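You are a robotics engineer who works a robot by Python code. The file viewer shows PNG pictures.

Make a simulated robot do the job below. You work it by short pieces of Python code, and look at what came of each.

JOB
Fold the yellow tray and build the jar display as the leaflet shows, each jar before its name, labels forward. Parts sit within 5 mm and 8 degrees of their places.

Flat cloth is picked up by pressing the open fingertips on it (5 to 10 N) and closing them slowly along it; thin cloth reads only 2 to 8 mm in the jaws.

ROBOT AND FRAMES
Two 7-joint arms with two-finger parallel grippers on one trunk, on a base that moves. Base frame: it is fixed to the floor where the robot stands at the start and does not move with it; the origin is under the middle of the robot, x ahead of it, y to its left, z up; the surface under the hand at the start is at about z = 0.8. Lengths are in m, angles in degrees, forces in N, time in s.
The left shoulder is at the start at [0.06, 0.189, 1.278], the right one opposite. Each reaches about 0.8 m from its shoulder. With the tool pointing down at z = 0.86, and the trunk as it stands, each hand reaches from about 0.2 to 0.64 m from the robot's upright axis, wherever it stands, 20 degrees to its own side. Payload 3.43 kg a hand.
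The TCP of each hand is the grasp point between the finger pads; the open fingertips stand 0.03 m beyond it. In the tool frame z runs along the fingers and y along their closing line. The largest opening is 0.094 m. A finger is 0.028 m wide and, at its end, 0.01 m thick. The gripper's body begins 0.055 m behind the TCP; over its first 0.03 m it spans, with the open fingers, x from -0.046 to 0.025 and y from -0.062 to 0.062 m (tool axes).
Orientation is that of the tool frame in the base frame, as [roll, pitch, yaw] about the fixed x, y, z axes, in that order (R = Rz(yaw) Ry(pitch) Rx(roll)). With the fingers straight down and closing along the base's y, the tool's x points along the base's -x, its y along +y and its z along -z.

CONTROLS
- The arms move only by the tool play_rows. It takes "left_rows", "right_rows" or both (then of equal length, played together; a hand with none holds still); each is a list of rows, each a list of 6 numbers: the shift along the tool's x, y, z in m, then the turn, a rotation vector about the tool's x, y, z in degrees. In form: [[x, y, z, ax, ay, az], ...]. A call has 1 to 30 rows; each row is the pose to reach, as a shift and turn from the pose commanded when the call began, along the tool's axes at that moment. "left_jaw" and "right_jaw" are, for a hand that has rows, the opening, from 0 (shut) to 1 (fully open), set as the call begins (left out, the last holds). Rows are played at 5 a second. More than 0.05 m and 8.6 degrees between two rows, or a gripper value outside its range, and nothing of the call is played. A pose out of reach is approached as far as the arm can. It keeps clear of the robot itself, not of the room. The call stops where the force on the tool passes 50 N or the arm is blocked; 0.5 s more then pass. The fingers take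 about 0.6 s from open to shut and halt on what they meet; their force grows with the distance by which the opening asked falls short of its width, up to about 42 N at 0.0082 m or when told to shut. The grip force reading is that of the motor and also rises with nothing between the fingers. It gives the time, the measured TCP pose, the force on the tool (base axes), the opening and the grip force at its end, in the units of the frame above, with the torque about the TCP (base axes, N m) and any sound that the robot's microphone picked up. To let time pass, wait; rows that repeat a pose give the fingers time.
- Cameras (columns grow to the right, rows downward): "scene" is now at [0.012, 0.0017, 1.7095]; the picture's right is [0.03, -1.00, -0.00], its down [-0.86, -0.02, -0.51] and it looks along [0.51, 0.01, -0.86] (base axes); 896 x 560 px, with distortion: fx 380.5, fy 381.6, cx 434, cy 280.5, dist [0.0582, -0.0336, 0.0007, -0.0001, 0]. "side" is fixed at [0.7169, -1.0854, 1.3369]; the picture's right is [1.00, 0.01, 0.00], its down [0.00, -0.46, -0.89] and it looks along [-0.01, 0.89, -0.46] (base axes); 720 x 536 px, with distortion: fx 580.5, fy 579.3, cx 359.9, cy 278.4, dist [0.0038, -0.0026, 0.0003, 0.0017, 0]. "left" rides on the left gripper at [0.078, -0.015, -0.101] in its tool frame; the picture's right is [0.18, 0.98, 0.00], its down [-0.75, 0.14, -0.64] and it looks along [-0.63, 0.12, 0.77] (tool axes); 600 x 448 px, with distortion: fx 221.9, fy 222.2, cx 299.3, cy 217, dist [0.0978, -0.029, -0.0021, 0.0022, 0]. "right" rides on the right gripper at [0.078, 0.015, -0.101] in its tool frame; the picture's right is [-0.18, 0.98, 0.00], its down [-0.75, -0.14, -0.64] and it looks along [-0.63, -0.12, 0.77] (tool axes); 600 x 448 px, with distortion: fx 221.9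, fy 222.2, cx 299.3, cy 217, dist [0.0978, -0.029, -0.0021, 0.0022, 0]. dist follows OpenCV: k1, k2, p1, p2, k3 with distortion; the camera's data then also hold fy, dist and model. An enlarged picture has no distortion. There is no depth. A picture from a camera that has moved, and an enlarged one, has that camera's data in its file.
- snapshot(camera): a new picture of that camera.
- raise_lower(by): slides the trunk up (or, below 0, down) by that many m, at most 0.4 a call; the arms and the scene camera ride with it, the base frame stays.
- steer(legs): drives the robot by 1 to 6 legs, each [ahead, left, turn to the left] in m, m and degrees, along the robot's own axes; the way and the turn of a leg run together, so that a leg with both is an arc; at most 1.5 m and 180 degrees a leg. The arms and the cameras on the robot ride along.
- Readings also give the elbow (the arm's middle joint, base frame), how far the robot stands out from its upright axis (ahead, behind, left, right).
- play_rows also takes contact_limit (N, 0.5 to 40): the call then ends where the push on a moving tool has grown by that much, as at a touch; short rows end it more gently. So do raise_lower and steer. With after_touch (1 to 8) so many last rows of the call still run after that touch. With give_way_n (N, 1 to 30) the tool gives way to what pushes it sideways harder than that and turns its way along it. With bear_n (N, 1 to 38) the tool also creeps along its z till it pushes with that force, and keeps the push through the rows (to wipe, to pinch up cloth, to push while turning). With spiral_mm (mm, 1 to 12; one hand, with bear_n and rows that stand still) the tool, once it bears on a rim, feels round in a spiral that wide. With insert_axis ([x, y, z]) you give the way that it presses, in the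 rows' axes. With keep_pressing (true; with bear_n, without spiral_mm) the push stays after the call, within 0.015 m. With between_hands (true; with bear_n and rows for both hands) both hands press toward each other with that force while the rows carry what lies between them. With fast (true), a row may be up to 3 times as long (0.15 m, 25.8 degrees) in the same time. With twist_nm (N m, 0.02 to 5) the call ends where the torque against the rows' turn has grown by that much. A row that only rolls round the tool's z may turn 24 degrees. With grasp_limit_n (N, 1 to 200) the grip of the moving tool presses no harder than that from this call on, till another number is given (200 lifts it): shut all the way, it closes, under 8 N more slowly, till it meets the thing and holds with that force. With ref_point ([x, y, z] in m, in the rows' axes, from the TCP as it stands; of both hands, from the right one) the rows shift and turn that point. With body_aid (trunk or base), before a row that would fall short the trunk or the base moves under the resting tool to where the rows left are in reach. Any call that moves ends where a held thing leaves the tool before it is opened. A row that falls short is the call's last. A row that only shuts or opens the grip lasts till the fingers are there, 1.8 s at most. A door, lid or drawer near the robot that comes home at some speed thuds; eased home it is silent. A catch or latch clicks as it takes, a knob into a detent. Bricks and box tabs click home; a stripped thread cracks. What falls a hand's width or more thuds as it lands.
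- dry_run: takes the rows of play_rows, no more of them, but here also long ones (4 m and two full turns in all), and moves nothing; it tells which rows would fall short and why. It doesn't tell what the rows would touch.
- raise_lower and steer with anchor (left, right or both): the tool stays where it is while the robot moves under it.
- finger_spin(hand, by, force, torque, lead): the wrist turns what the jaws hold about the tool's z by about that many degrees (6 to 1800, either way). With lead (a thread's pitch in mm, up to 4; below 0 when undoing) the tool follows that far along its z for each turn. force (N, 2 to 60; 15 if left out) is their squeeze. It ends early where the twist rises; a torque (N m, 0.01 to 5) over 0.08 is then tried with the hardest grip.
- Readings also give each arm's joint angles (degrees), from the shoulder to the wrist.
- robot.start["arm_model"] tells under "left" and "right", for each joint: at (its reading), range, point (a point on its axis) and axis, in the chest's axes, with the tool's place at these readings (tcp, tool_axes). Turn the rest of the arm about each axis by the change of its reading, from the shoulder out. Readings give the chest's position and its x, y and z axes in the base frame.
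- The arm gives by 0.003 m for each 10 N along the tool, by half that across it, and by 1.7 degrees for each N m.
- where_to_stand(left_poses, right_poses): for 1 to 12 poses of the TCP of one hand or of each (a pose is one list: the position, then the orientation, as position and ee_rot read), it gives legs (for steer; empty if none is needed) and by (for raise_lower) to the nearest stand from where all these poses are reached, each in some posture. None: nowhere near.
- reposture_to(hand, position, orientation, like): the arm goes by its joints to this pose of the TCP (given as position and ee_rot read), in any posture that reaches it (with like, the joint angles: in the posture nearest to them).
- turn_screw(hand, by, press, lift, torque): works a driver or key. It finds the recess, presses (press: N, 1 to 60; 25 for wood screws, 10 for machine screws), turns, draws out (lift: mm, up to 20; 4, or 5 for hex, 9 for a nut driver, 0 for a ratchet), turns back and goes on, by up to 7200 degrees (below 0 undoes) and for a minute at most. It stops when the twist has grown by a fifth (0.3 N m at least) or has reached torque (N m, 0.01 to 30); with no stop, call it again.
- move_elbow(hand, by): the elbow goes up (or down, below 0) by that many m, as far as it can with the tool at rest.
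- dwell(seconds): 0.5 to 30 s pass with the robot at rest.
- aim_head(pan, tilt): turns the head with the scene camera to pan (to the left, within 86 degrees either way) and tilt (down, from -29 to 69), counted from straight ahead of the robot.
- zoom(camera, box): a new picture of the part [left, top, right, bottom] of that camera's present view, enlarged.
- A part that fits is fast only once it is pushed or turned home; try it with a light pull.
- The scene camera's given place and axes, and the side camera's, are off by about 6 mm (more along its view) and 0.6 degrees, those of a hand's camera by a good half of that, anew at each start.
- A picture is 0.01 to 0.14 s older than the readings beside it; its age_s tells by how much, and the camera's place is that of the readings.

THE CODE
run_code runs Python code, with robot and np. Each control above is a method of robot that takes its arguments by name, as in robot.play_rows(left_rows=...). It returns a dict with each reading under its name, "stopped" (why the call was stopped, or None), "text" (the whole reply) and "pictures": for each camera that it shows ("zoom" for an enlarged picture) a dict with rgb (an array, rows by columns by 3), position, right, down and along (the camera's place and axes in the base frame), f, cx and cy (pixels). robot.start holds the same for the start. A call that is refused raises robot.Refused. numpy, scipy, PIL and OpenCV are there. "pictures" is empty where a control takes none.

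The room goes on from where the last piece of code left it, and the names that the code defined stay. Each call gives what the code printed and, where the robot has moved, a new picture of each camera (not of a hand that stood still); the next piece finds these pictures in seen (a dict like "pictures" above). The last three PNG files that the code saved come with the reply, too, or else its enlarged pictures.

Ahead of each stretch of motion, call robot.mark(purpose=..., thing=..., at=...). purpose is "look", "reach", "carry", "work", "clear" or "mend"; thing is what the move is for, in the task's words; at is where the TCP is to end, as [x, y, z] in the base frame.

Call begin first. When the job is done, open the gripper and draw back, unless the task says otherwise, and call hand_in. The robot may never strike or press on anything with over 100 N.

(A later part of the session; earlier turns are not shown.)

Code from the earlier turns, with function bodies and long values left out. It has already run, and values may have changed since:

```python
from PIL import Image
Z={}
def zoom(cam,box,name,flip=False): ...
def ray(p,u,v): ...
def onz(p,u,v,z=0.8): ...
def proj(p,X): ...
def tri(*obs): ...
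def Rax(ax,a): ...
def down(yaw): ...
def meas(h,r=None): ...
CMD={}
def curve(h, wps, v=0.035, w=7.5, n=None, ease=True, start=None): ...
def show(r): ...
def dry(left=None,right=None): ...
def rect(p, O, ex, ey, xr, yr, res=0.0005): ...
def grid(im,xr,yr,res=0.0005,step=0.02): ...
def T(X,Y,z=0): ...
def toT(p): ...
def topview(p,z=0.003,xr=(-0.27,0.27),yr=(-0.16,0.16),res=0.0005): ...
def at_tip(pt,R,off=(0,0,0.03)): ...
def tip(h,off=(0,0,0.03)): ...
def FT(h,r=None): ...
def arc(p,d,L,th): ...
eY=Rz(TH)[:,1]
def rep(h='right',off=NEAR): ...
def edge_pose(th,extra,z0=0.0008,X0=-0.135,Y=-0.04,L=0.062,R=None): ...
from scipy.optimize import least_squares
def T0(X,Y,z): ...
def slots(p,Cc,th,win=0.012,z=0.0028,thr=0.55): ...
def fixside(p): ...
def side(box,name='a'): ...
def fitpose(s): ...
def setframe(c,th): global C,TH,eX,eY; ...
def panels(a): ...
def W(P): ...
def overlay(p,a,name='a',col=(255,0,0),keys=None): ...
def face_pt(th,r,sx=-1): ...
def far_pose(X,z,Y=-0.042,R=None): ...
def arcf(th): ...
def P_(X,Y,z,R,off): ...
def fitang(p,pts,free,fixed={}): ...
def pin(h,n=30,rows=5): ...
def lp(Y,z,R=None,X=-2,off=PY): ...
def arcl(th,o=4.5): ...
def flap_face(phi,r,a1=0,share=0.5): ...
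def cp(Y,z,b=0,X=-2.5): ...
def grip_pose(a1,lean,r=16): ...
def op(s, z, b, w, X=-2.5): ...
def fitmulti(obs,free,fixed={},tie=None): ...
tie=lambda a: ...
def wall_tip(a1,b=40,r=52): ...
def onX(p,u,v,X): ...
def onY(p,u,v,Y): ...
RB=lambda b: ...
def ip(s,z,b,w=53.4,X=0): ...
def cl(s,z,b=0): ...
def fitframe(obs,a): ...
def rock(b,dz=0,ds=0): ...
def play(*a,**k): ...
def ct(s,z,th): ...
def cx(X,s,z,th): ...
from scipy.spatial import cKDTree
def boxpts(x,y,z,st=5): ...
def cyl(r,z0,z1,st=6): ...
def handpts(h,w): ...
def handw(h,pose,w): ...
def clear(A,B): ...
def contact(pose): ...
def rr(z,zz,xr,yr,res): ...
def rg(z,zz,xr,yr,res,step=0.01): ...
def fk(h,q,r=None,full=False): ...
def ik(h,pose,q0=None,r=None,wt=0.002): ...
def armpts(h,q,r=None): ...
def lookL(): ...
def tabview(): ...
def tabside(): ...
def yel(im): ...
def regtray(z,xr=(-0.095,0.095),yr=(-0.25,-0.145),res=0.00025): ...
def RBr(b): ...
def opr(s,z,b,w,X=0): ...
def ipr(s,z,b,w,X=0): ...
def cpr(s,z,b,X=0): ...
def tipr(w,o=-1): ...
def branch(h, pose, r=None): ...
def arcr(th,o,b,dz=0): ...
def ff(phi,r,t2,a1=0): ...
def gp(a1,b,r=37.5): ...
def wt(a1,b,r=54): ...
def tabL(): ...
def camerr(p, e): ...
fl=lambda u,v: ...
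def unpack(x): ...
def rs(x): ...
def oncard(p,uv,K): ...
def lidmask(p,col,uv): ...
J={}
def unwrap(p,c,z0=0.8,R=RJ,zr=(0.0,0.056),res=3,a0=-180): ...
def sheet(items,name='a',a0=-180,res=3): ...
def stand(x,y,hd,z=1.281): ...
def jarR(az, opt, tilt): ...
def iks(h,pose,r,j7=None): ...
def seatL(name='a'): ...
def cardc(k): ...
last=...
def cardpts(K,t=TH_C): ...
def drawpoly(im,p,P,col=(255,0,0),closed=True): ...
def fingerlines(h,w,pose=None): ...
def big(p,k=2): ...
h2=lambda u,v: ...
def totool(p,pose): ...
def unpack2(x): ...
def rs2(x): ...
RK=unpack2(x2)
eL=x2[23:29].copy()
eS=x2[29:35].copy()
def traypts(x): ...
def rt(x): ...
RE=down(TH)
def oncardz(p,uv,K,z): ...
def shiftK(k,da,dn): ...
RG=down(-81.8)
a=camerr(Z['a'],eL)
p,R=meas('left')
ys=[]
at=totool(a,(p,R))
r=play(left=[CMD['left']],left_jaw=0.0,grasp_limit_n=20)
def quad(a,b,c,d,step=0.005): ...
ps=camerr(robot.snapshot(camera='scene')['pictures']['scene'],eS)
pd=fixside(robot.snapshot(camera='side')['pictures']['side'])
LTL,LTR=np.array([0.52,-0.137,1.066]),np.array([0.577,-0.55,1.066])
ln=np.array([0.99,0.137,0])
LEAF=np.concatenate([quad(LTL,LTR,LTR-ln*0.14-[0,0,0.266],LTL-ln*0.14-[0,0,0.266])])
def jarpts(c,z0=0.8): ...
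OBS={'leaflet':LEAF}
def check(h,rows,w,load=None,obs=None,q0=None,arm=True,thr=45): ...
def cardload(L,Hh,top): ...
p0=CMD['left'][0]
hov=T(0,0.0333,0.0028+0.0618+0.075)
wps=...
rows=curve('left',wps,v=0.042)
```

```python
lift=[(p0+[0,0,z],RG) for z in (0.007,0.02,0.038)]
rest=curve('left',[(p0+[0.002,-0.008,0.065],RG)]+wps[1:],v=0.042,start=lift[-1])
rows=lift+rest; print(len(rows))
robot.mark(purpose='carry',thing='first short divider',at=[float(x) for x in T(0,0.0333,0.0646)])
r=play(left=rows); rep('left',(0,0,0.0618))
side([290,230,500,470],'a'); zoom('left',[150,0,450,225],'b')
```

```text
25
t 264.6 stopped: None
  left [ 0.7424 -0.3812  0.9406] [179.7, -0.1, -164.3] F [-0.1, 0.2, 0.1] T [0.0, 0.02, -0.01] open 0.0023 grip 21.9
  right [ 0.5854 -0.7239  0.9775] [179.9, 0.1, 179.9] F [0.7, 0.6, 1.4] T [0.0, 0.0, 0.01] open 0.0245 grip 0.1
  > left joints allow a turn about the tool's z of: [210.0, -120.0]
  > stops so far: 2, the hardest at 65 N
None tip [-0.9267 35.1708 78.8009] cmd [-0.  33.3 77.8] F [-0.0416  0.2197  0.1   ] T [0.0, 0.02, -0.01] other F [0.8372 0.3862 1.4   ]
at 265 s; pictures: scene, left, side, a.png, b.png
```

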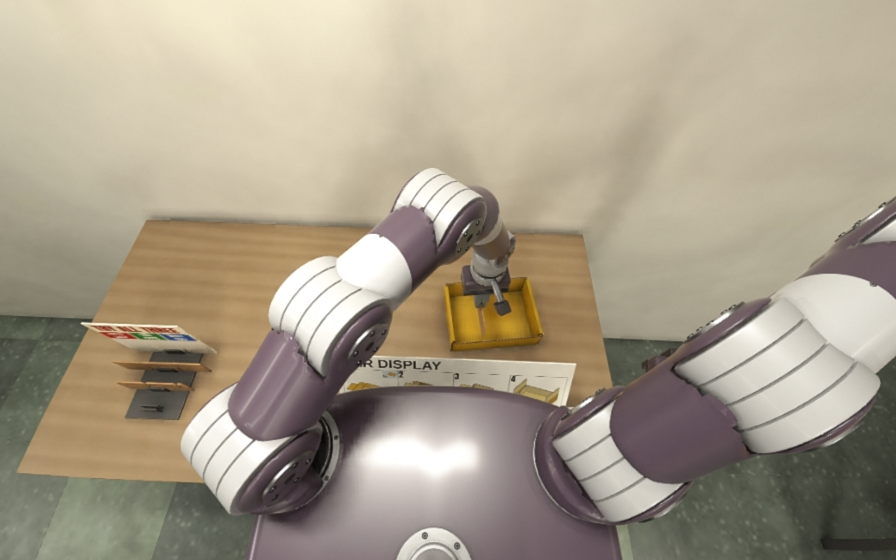

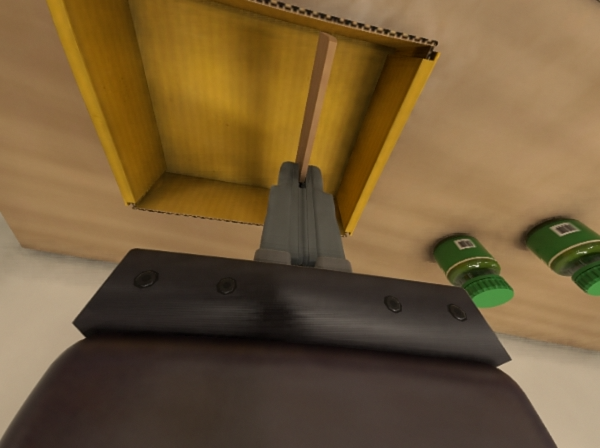

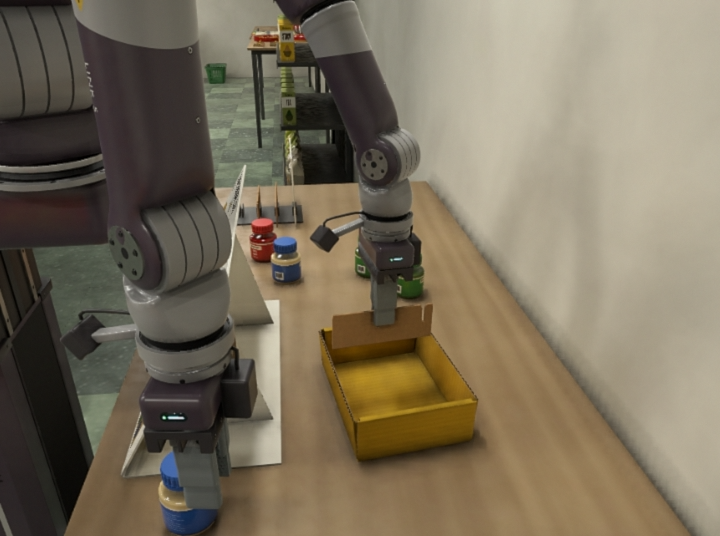

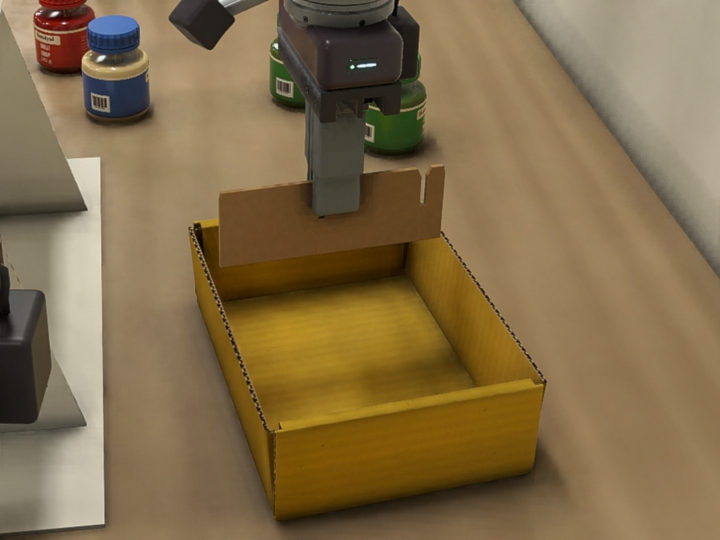

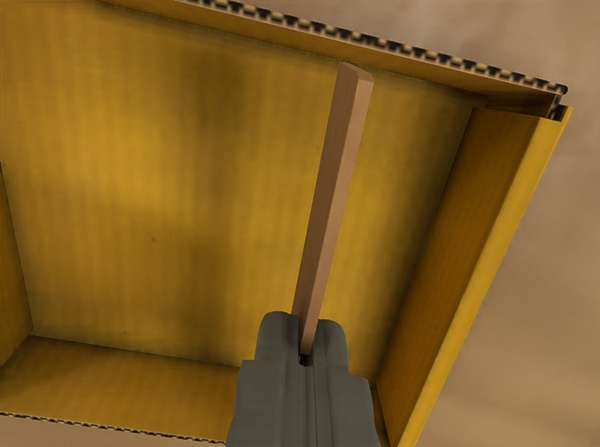

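```python
a=Z['a']; b=camerr(Z['b'],eL)
for uv in [(219,193),(220,266),(440,236),(444,166)]: print('card',np.round(toT(onY(a,*uv,0.0318))*1000,1))
for uv in [(33,334),(473,106),(372,383)]: print('floor',np.round(toT(onz(b,*uv,0.8028))*1000,1))
for uv in [(568,88),(300,14)]: print('near wall top',np.round(toT(onz(b,*uv,0.8637))*1000,1))
im=b['rgb'].copy(); drawpoly(im,b,W(np.array([[-75.1,-99.7,2.8],[75.1,-99.7,2.8],[75.1,99.7,2.8],[-75.1,99.7,2.8]])/1000)); 
p,R=meas('left'); drawpoly(im,b,p+np.array([[0.0725,0,0.009],[0.0725,0,0.0618],[0,0,0.0618],[0,0,0.009]])@R.T,(0,0,255)); Image.fromarray(im).resize((1200,894),Image.BICUBIC).save('b.png')
im=a['rgb'].copy(); drawpoly(im,a,W(np.array([[-75.1,-99.7,2.8],[75.1,-99.7,2.8],[75.1,99.7,2.8],[-75.1,99.7,2.8]])/1000)); drawpoly(im,a,p+np.array([[0.0725,0,0.009],[0.0725,0,0.0618],[-0.0725,0,0.0618],[-0.0725,0,0.009]])@R.T,(0,0,255)); Image.fromarray(im).resize((1440,1080),Image.BICUBIC).save('a.png')
```

```text
card [-75.4  31.8 131.8]
card [-75.7  31.8  79.1]
card [70.5 31.8 77.5]
card [ 69.9  31.8 129.8]
floor [  81.1 -105.     2.8]
floor [-65.8  96.6   2.8]
floor [78.3 94.9  2.8]
near wall top [-77.5 103.6  63.7]
near wall top [-79.   20.   63.7]
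at 265 s; pictures: b.png, a.png
```

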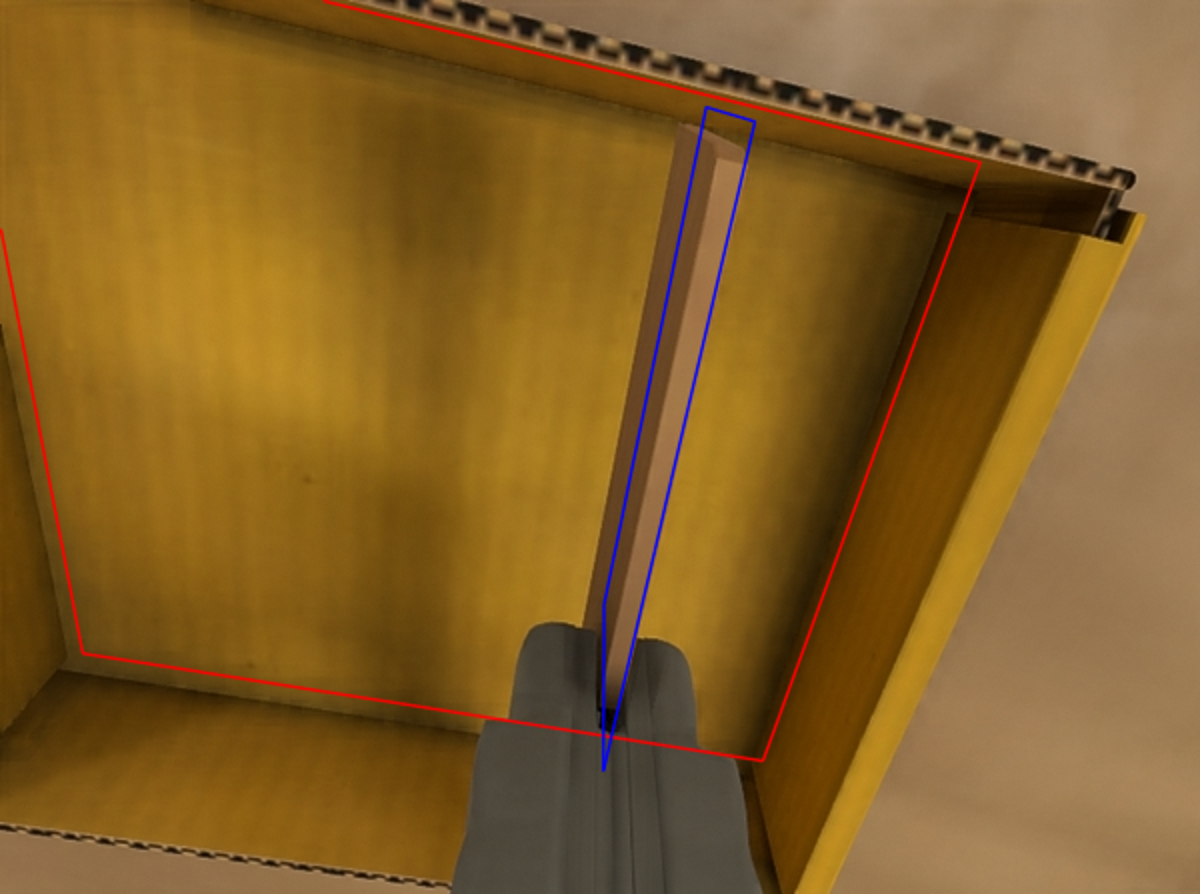

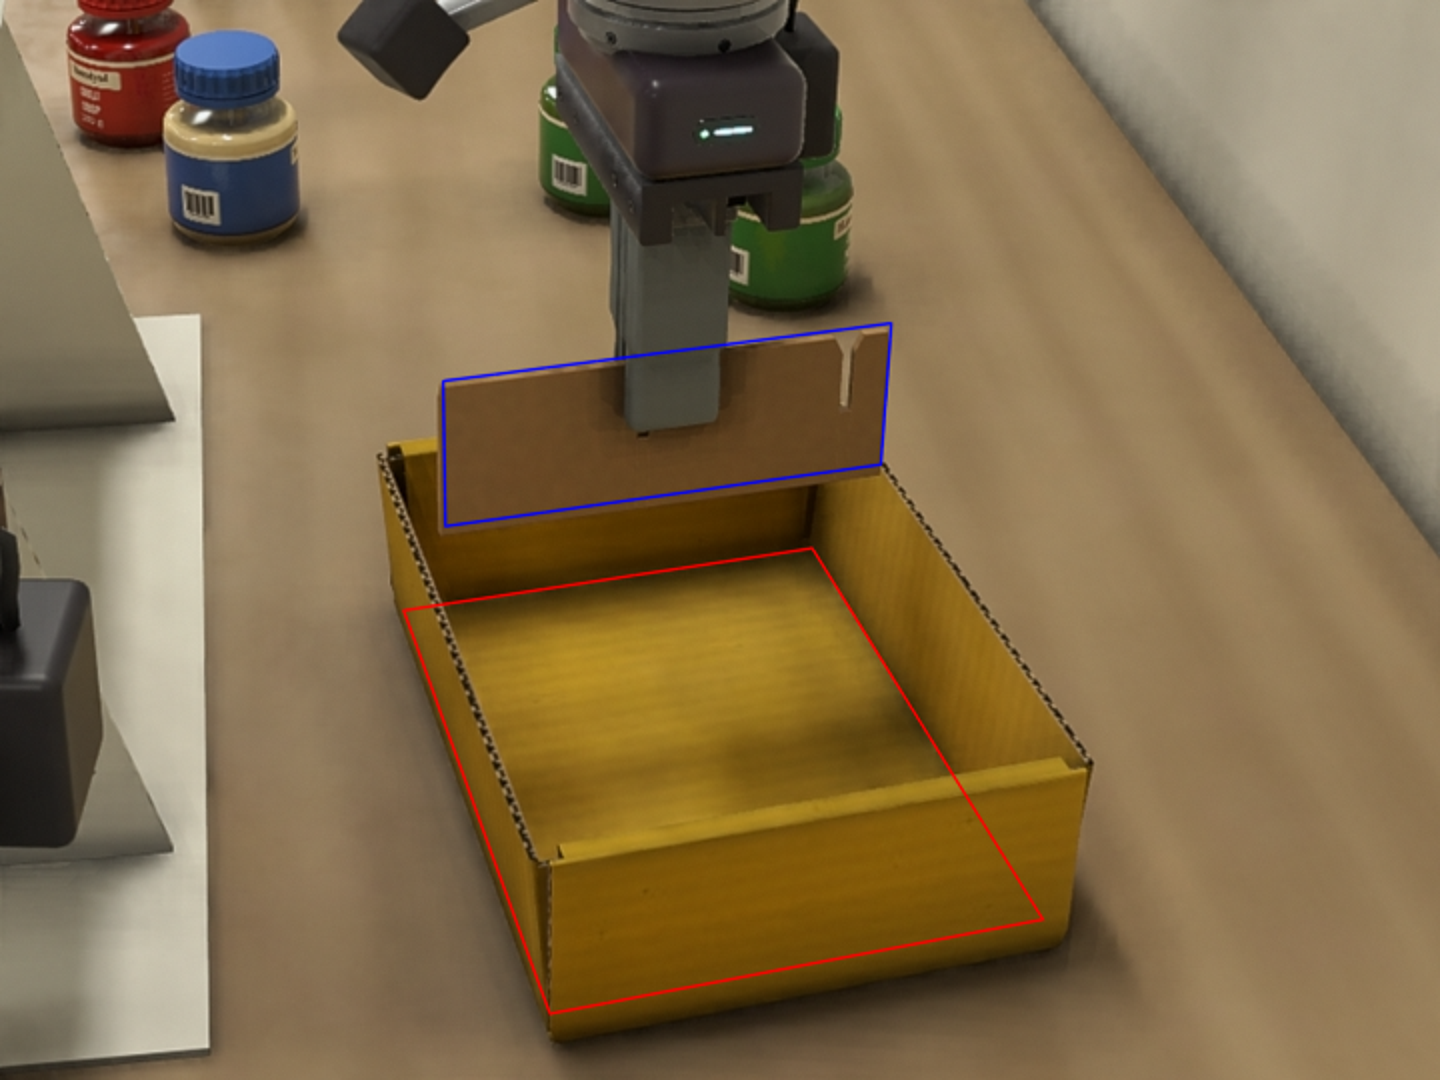

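```python
za=zoom('left',[305,15,445,120],'a'); zb=zoom('left',[100,120,240,225],'b'); zc=zoom('left',[270,145,410,250],'c')
```

```text
at 265 s; pictures: a.png, b.png, c.png
```

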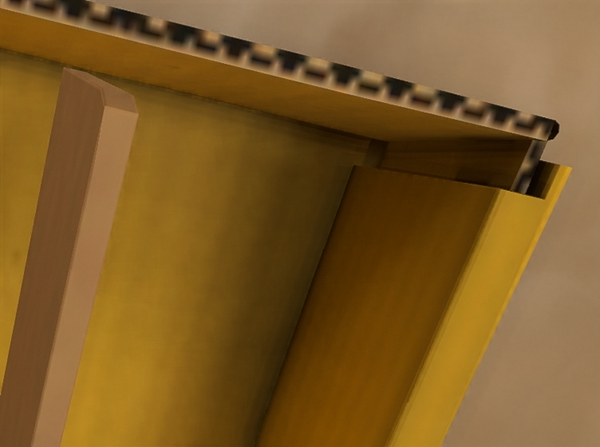

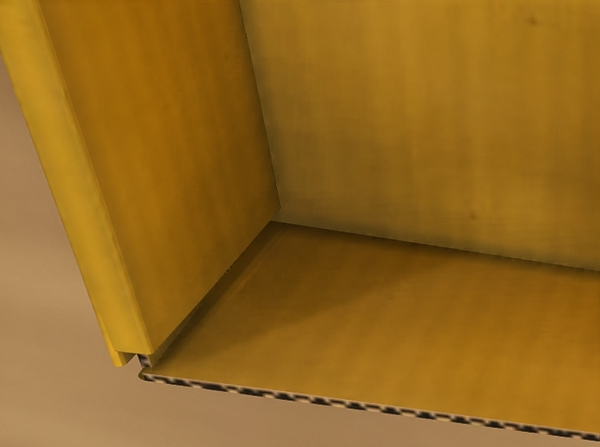

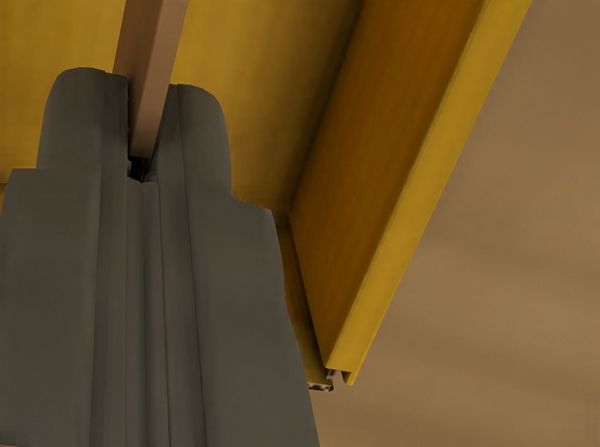

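```python
def lineres(p,uv,A,B):
    a,b=proj(p,np.array([A,B])); d=(b-a)/np.linalg.norm(b-a); v=np.array(uv)-a; return v[0]*d[1]-v[1]*d[0]
Wm=lambda *v: W(np.array(v,float)/1000)[0]
def camfit(pts,lines,e0=None,sig=(0.004,0.008),extra=()):
    e0=eL if e0 is None else e0
    def rs(e):
        o=[]
        for p,uv,X in pts: o+=list((proj(camerr(p,e),Wm(*X))[0]-uv)/1.5)
        for p,uv,A,B in lines: o.append(lineres(camerr(p,e),uv,Wm(*A),Wm(*B))/1.5)
        return np.r_[o,(e[:3]-e0[:3])/sig[0],(e[3:]-e0[3:])/sig[1]]
    so=least_squares(rs,e0); print('e',np.round(so.x[:3]*1000,1),np.round(np.degrees(so.x[3:]),2),'res',np.round(so.fun[:-6]*1.5,1)); return so.x
NEARL=((-75.1,-90,2.8),(-75.1,90,2.8)); FARL=((75.1,-90,2.8),(75.1,90,2.8)); LEFTL=((-60,99.7,2.8),(60,99.7,2.8)); RIGHTL=((-60,-99.7,2.8),(60,-99.7,2.8))
e1=camfit([(za,(355,166),(-70.7,99.7,2.8)),(zb,(280,207),(70.7,-99.7,2.8)),(zc,(288,214),(70.7,99.7,2.8))],
          [(za,(0,50),*NEARL),(za,(370,141),*NEARL),(zb,(276,221),*FARL),(zb,(600,271),*FARL),(zb,(238,0),*RIGHTL)])
A_,B_,C_=[camerr(z,e1) for z in (za,zb,zc)]
print('flap tops',[np.round(toT(onY(p,*uv,Y))*1000,1) for p,uv,Y in [(A_,(497,188),0.0997),(B_,(150,353),-0.0997),(C_,(328,369),0.0997)]])
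for zt in (0.1295,0.131,0.1325):
  print(zt,[np.round(toT(onz(p,*uv,0.8+z))*1000,1) for p,uv,z in [(A_,(64,67),zt-0.0528),(A_,(104,106),zt),(A_,(138,113),zt),(C_,(130,155),zt),(C_,(151,157),zt)]])
print(np.round(toT(A_['position'])*1000,1), np.round(toT(za['position'])*1000,1))
```

```text
e [ 2.9 -3.5  3.8] [ 0.04  0.11 -0.13] res [-0.3  0.5 -0.4  0.   1.   0.2  0.5 -0.6 -0.5 -0.4  0.1]
flap tops [array([-74. ,  99.7,  66.6]), array([ 71.7, -99.7,  66.9]), array([69.3, 99.7, 70.2])]
0.1295 [array([-75.8,  35.1,  76.7]), array([-74.5,  35. , 129.5]), array([-74.6,  38. , 129.5]), array([-15. ,  35.2, 129.5]), array([-15.2,  37.9, 129.5])]
0.131 [array([-75.8,  35. ,  78.2]), array([-74.6,  34.9, 131. ]), array([-74.6,  37.8, 131. ]), array([-15.9,  35. , 131. ]), array([-16.1,  37.7, 131. ])]
0.1325 [array([-75.9,  34.9,  79.7]), array([-74.6,  34.7, 132.5]), array([-74.7,  37.6, 132.5]), array([-16.7,  34.8, 132.5]), array([-16.9,  37.5, 132.5])]
[-77.7  22.8 236.2] [-76.9  19.9 241.4]
at 265 s; pictures: none, as the robot has not moved
```

```python
CB=(0,0,0.0618)
rows=curve('left',[P_(2.5,30.6,66,RE,CB),P_(2.5,30.4,10,RE,CB)],v=0.018)
r=play(left=rows); rep('left',CB)
side([310,290,490,470],'a'); za=zoom('left',[270,0,470,150],'b'); zb=zoom('left',[60,100,260,250],'c')
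```

```text
t 266.2 stopped: None
  left [ 0.7453 -0.3851  0.8718] [179.9, 0.1, -164.4] F [0.5, 0.2, -0.2] T [-0.01, -0.02, -0.01] open 0.0023 grip 21.8
  right [ 0.5854 -0.724   0.9774] [179.9, 0.1, 179.9] F [0.5, 0.0, -1.0] T [0.01, 0.0, 0.0] open 0.0245 grip 0.1
  > left joints allow a turn about the tool's z of: [210.0, -120.0]
  > stops so far: 2, the hardest at 65 N
None tip [ 1.0141 30.4109 10.0002] cmd [ 2.5 30.4 10. ] F [ 0.5356  0.0559 -0.2   ] T [-0.01, -0.02, -0.01] other F [ 0.481  -0.1365 -1.    ]
at 266 s; pictures: scene, left, side, a.png, b.png, c.png
```

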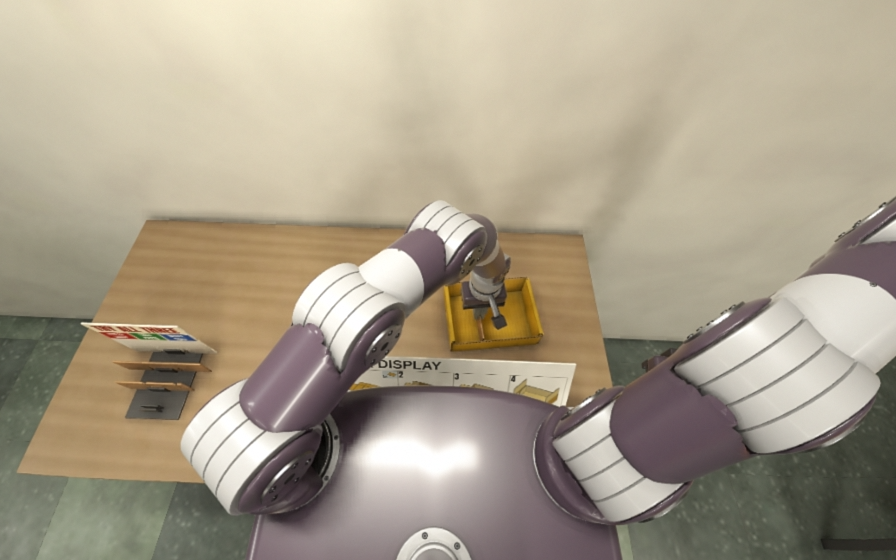

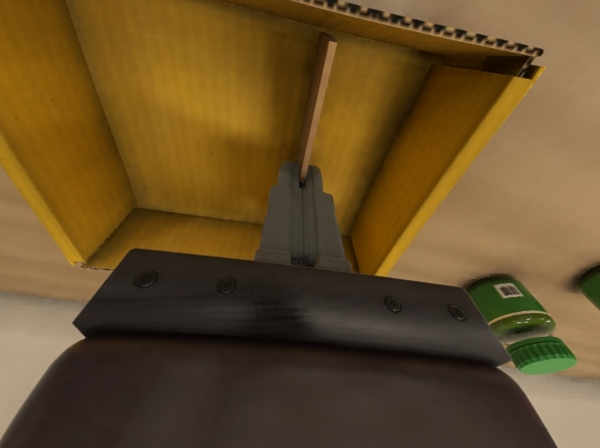

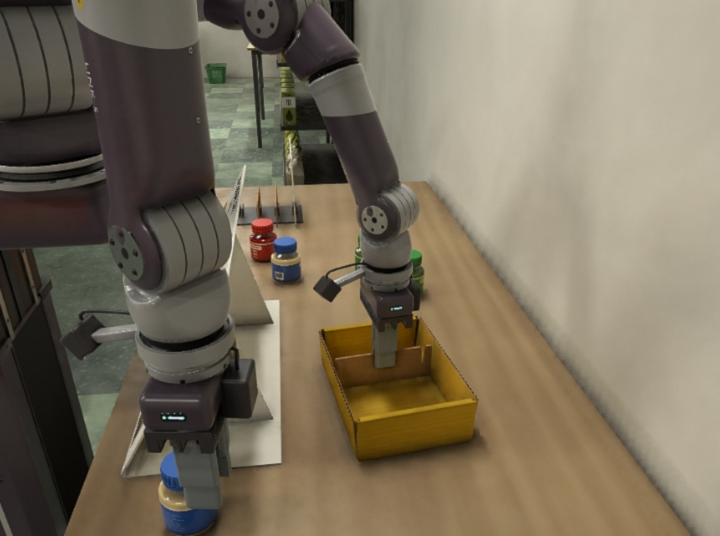

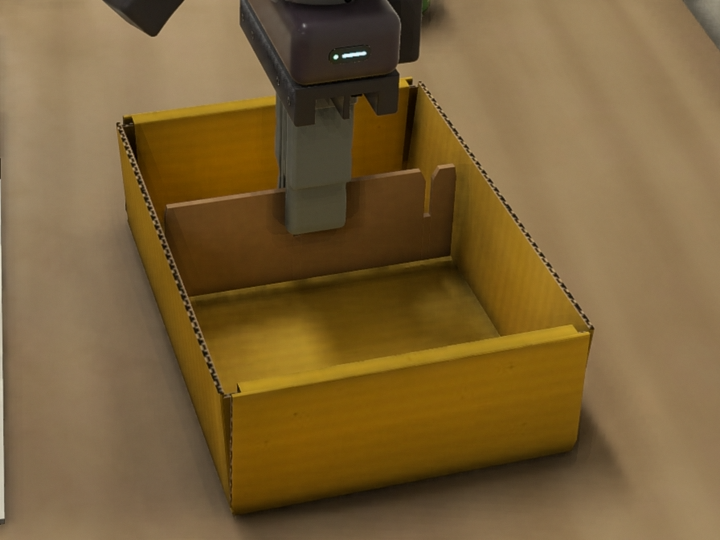

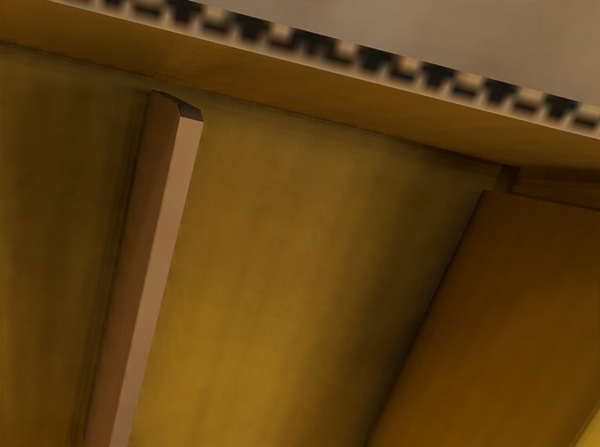

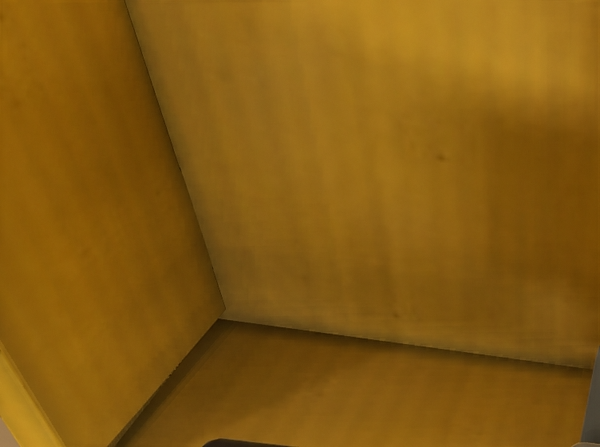

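```python
e2=camfit([(za,(484,190),(-70.7,99.7,2.8)),(zb,(224,309),(70.7,-99.7,2.8))],
          [(za,(0,41),*NEARL),(za,(500,163),*NEARL),(zb,(222,318),*FARL),(zb,(590,368),*FARL),(zb,(125,0),*RIGHTL),(za,(368,446),*LEFTL)],e0=e1)
A_=camerr(za,e2)
for zb_ in (0.008,0.010): print([np.round(toT(onz(A_,*uv,0.8+z))*1000,1) for uv,z in [((152,92),zb_),((181,116),zb_+.0528),((203,121),zb_+.0528),((108,446),zb_+.0528),((127,446),zb_+.0528)]])
for uv in [(167,207),(452,256),(455,168),(427,216),(192,296)]: print('card',np.round(toT(onY(Z['a'],*uv,0.0318))*1000,1))
```

```text
e [ 1.2 -1.9  3.8] [ 0.21  0.26 -0.2 ] res [ 1.4 -0.6  0.9 -1.   0.2  0.7  0.5  1.   0.4  1.8]
[array([-73.3,  30.4,   8. ]), array([-72.4,  30.5,  60.8]), array([-72.5,  33.3,  60.8]), array([-29.2,  30.3,  60.8]), array([-29.8,  33.3,  60.8])]
[array([-73.3,  30.3,  10. ]), array([-72.5,  30.3,  62.8]), array([-72.5,  33. ,  62.8]), array([-30.1,  30.1,  62.8]), array([-30.7,  33. ,  62.8])]
card [-71.9  31.8  60.2]
card [75.2 31.8  4.2]
card [73.4 31.8 57.7]
card [60.3 31.8 31.4]
card [-60.2  31.8   5.6]
at 266 s; pictures: none, as the robot has not moved
```

```python
REp=Rax(eY,-0.3)@RE
r=play(left=[P_(2.3,31.7,z,REp,CB) for z in (8,6,4.5,3,1.5,0,-1.5)],contact_limit=2.5); rep('left',CB)
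side([310,290,490,470],'a'); za=zoom('left',[270,0,470,150],'b'); zb=zoom('left',[60,100,260,250],'c')
```

```text
t 267.6 stopped: stopped in row 4 (left hand): the force on the tool changed by as much as was asked; the commanded pose now lies on the row's line, as far along as the tool got
  left [ 0.7448 -0.3836  0.8678] [179.9, 0.1, -164.4] F [0.7, 0.1, -0.1] T [0.02, 0.0, 0.02] open 0.0023 grip 22.3
  right [ 0.5856 -0.724   0.9774] [179.9, 0.1, 179.9] F [0.7, -0.8, 0.4] T [-0.01, -0.01, 0.0] open 0.0245 grip 0.0
  > left joints allow a turn about the tool's z of: [210.0, -120.0]
  > stops so far: 2, the hardest at 65 N
  > stopped in row 4 (left hand): the force on the tool changed by as much as was asked; the commanded pose now lies on the row's line, as far along as the tool got
stopped in row 4 (left hand): the force on the tool changed by as much as was asked; the commanded pose now lies on the row's line, as far along as the tool got tip [ 0.9425 31.9904  6.0002] cmd [ 0.9425 31.9904  6.0002] F [ 0.7007 -0.0949 -0.1   ] T [0.02, 0.0, 0.02] other F [ 0.4551 -0.9607  0.4   ]
at 268 s; pictures: scene, left, side, a.png, b.png, c.png
```

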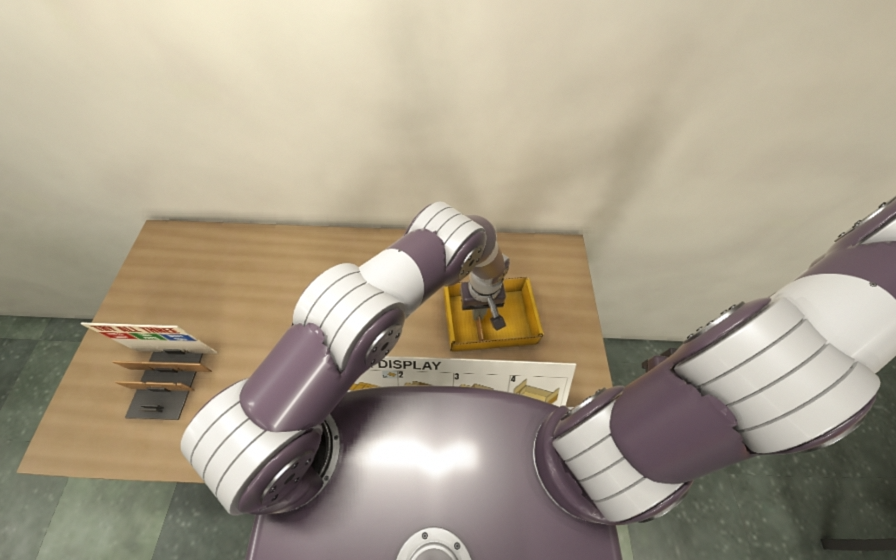

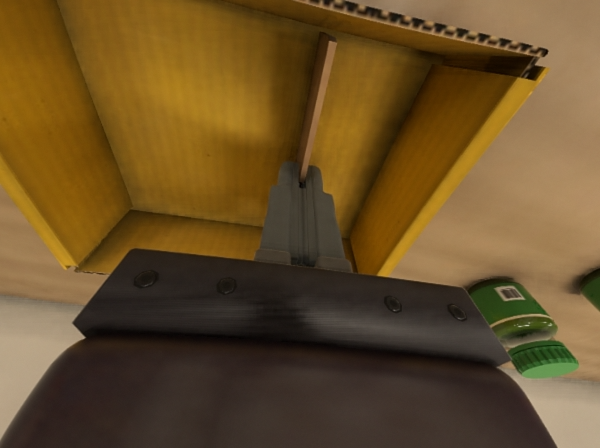

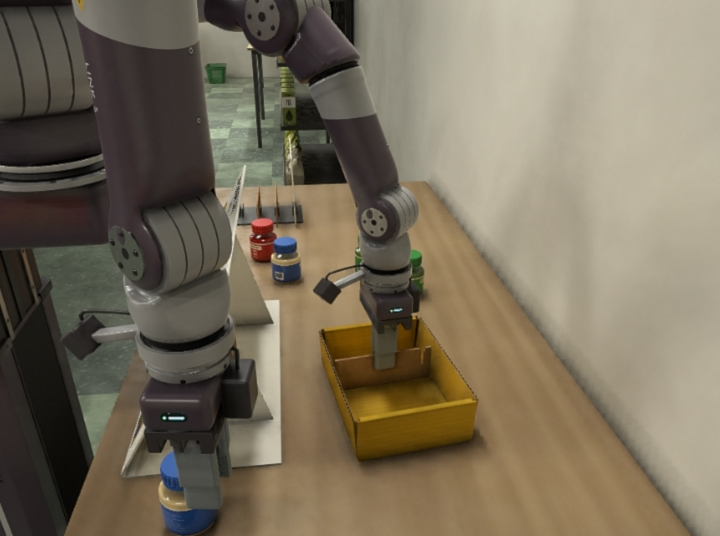

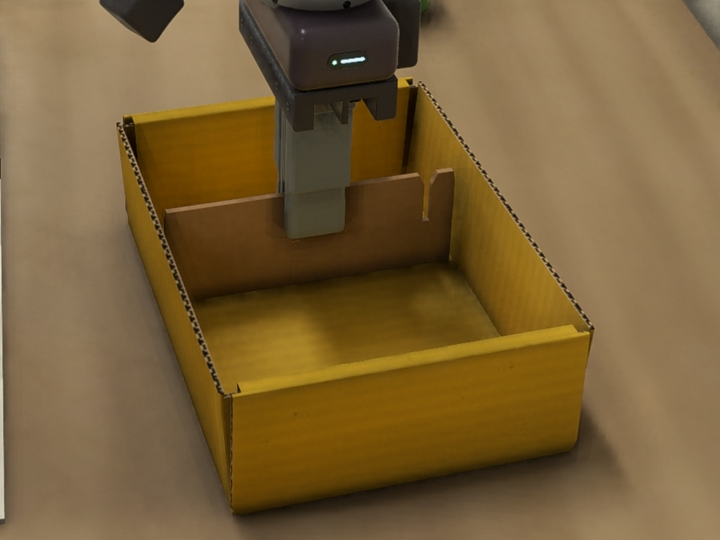

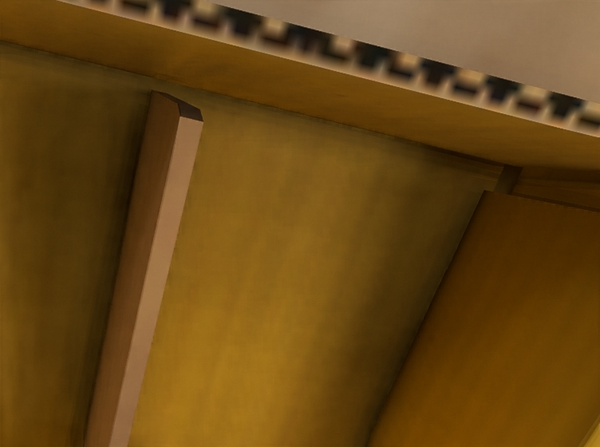

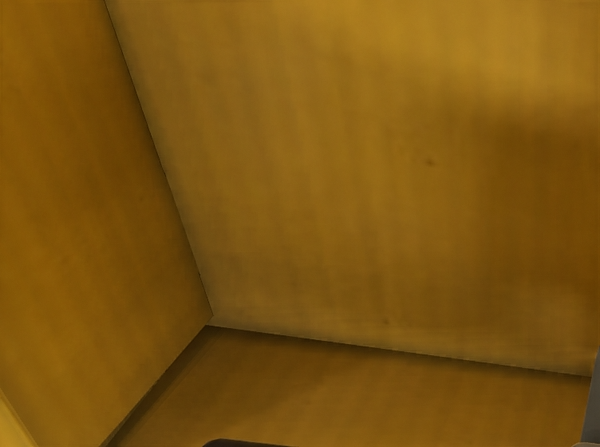

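```python
e3=camfit([(za,(485,190),(-70.7,99.7,2.8)),(zb,(212,315),(70.7,-99.7,2.8))],
          [(za,(0,41),*NEARL),(za,(503,165),*NEARL),(zb,(210,324),*FARL),(zb,(590,375),*FARL),(zb,(105,0),*RIGHTL),(za,(368,446),*LEFTL)],e0=e1)
A_=camerr(za,e3)
for zb_ in (0.003,): print([np.round(toT(onz(A_,*uv,0.8+z))*1000,1) for uv,z in [((152,92),zb_),((181,116),zb_+.0528),((203,121),zb_+.0528),((108,446),zb_+.0528),((127,446),zb_+.0528)]])
for uv in [(165,213),(450,261),(453,172),(425,220),(194,301)]: print('card',np.round(toT(onY(Z['a'],*uv,0.0318))*1000,1))
p,R=CMD['left']; r=play(left=[(p-[0,0,0.001],R)]); rep('left',CB)
```

```text
e [ 1.6 -1.5  4.4] [ 0.15  0.28 -0.21] res [ 0.9  0.3  0.8 -1.   0.1 -0.2  0.6  0.8  0.3  1.5]
[array([-73.2,  32. ,   3. ]), array([-72.5,  32.1,  55.8]), array([-72.6,  34.9,  55.8]), array([-28.7,  31.9,  55.8]), array([-29.3,  34.9,  55.8])]
card [-72.9  31.8  56.9]
card [74.3 31.8  1.2]
card [72.5 31.8 55.5]
card [59.3 31.8 29.1]
card [-59.2  31.8   2.4]
t 267.9 stopped: None
  left [ 0.7447 -0.3836  0.8678] [179.9, 0.2, -164.4] F [0.3, 0.4, 2.3] T [0.08, -0.05, 0.02] open 0.0023 grip 22.1
  right [ 0.5853 -0.724   0.9775] [179.9, 0.1, 179.9] F [-1.1, -0.3, 0.1] T [0.0, 0.01, -0.01] open 0.0245 grip 0.0
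  > left joints allow a turn about the tool's z of: [210.0, -120.0]
  > stops so far: 2, the hardest at 65 N
None tip [ 0.9542 32.0172  6.0005] cmd [ 0.9425 31.9904  5.0002] F [0.3978 0.3029 2.3   ] T [0.08, -0.05, 0.02] other F [-1.1401  0.0116  0.1   ]
at 268 s; pictures: scene, side
```

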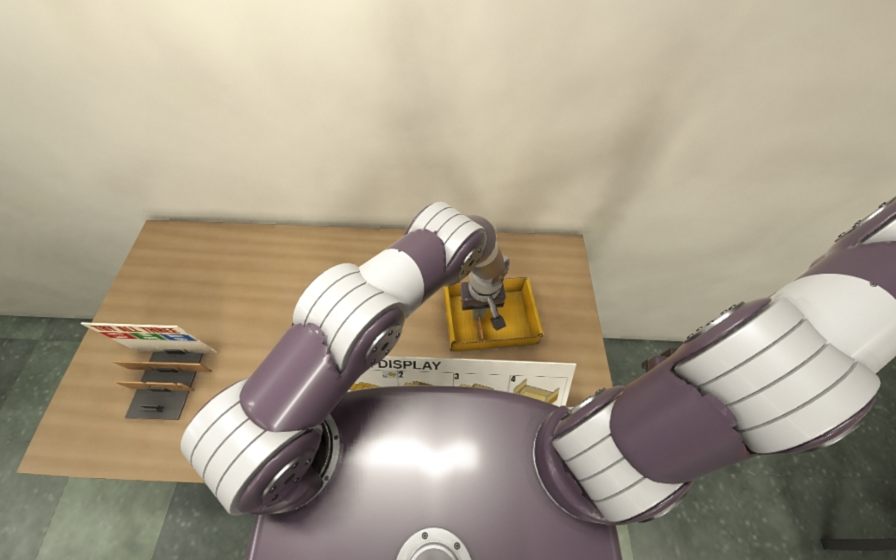

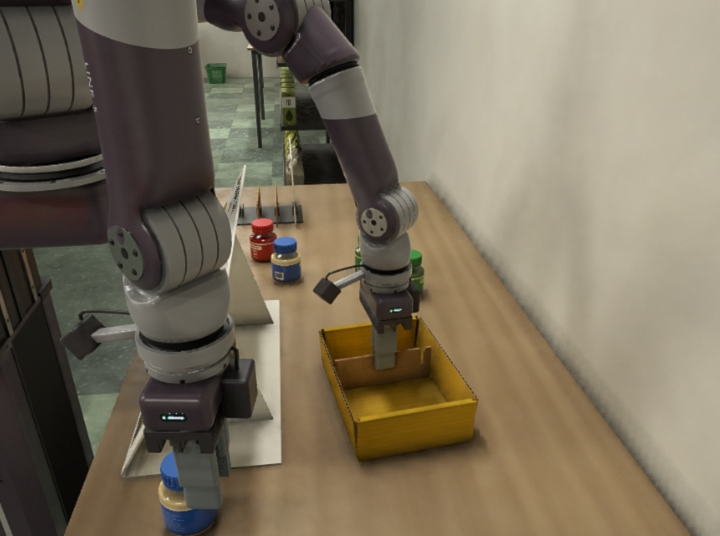

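```python
robot.mark(purpose='clear',thing='first short divider',at=[float(x) for x in T(0,0.033,0.13)])
r=play(left=[CMD['left']],left_jaw=0.234); rep('left',CB)
side([310,290,490,470],'a'); za=zoom('left',[200,0,470,200],'b')
```

```text
t 268.5 stopped: None
  left [ 0.7441 -0.384   0.8664] [179.9, 0.1, -164.4] F [0.0, 0.0, 0.1] T [-0.01, -0.02, 0.02] open 0.0226 grip 0.0
  right [ 0.5856 -0.724   0.9774] [179.9, 0.1, 179.9] F [0.7, 0.6, 0.0] T [-0.02, 0.03, -0.03] open 0.0245 grip 0.1
  > left joints allow a turn about the tool's z of: [210.0, -120.0]
  > stops so far: 2, the hardest at 65 N
None tip [ 0.1599 31.7966  4.6002] cmd [ 0.9425 31.9904  5.0002] F [ 0.2066 -0.2977  1.07  ] T [-0.01, -0.02, 0.02] other F [ 0.2448 -0.163   0.4   ]
at 269 s; pictures: scene, left, side, a.png, b.png
```

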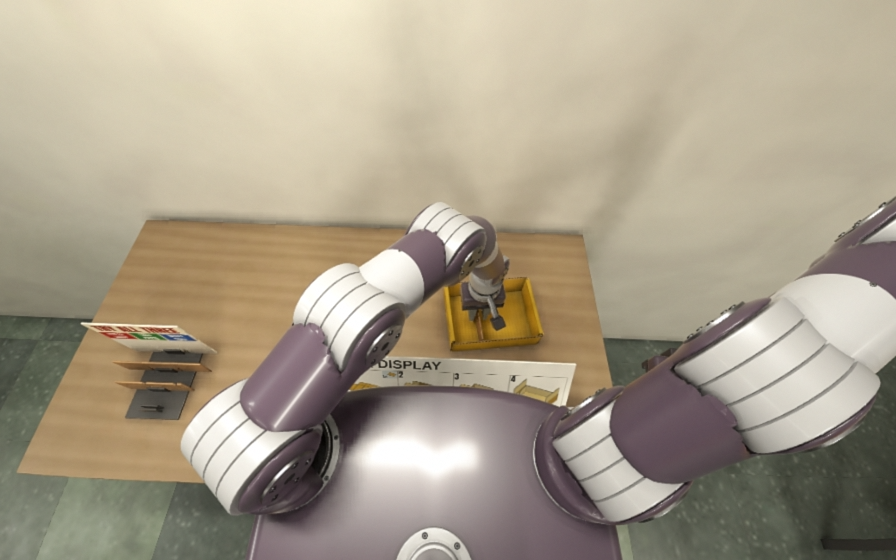

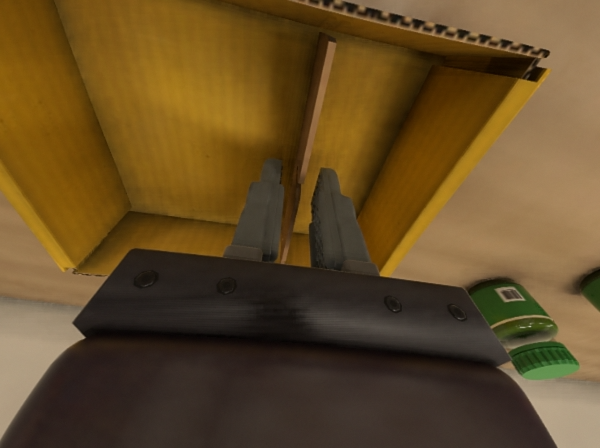

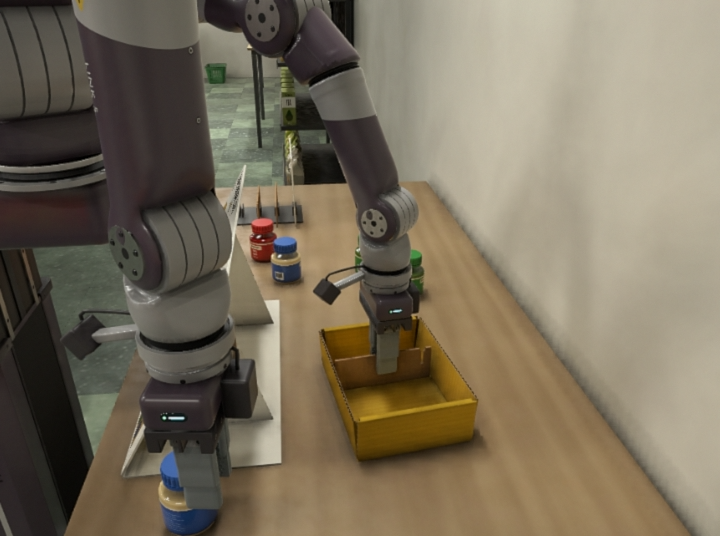

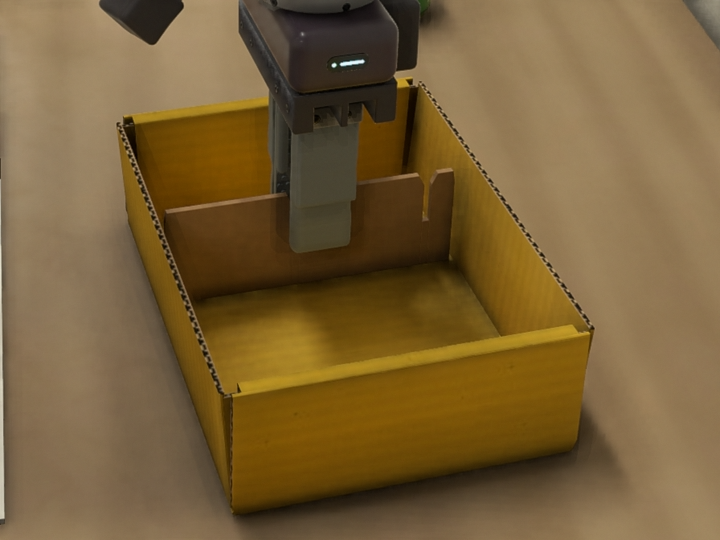

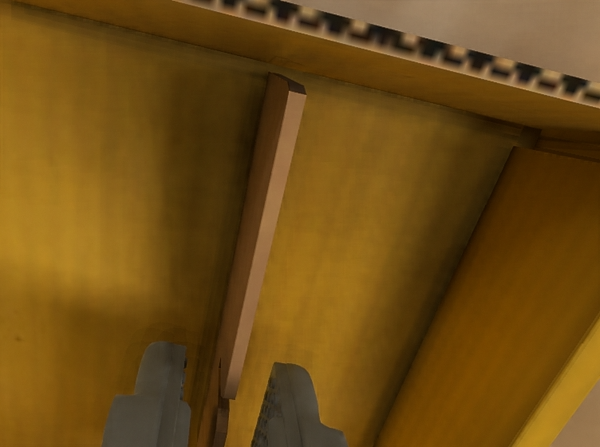

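```python
p0,R0_=CMD['left']; g=cardc('D2')+np.array([0,0,0.009])
lift=[(p0+[0,0,z],RE) for z in (0.008,0.024,0.048)]
wps=[(p0+[-0.004,0.02,0.085],RE),([0.71,-0.15,0.965],down(0)),([0.60,0.02,0.965],down(-28)),([0.475,0.15,0.96],down(-62)),(g+[0.002,-0.04,0.072],down(-80)),(g+[0,0,0.04],RG)]
rows=lift+curve('left',wps,v=0.044,start=lift[-1],ease=False)+[(g+[0,0,z],RG) for z in (0.02,0.007,0.0)]
print(len(rows)); check('left',rows,22.6); dry(left=rows)
```

```text
26
{('hand', 'D2'): (np.float64(9.8), 24), ('hand', 'LD'): (np.float64(19.7), 25), ('hand', 'H'): (np.float64(29.5), 22), ('arm', 'H'): (np.float64(25.2), 25)}
q end [  69.6   72.8   18.    58.5    0.1   30.8 -160.4    0. ] max err 0.0 j7 range -160 45 j6 max 32
every row is in reach
at 269 s; pictures: scene, side
```

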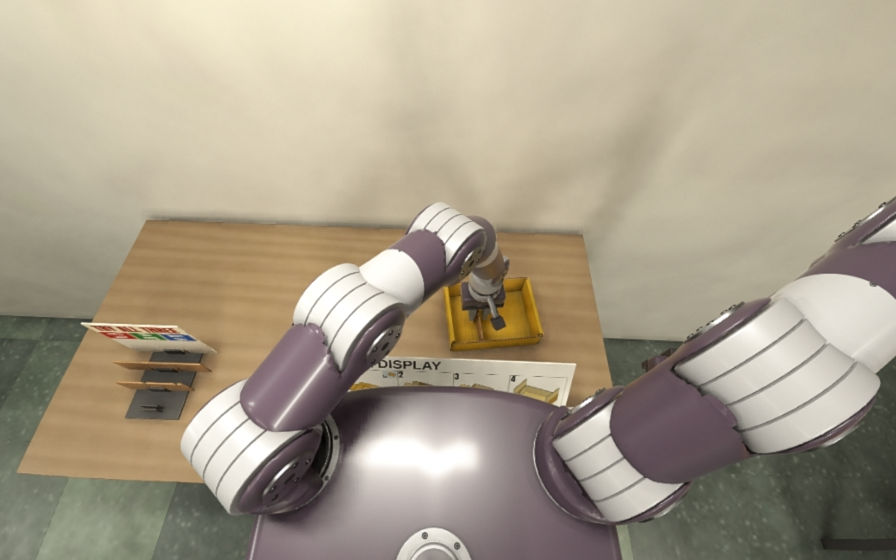

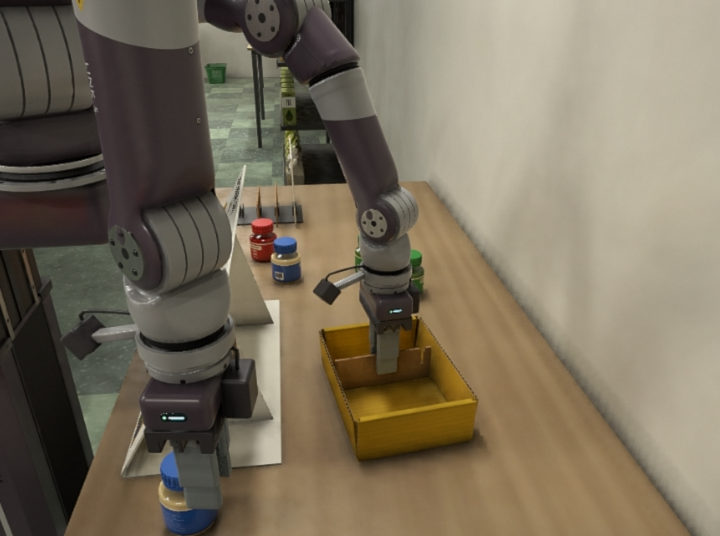

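```python
robot.mark(purpose='reach',thing='second short divider',at=[float(x) for x in g])
r=play(left=rows); d=meas('left')[0]-cardc('D2'); print(d@RK['D2']['a'],d@RK['D2']['n'],d[2])
z=zoom('left',[230,90,410,225],'a'); side([190,130,320,227],'b')
```

```text
t 274.8 stopped: None
  left [0.4397 0.3143 0.8698] [179.8, 0.2, 98.5] F [1.2, 1.4, -0.2] T [0.0, -0.02, 0.01] open 0.0226 grip 0.0
  right [ 0.5865 -0.7245  0.9788] [-179.9, 0.2, 179.9] F [-0.5, 0.2, 0.1] T [0.0, 0.0, -0.03] open 0.0245 grip 0.1
  > left joints allow a turn about the tool's z of: [10.0, -330.0]
  > stops so far: 2, the hardest at 65 N
0.0023516724313142616 -0.0014240504556574936 0.007667651664793884
at 275 s; pictures: scene, left, side, a.png, b.png
```

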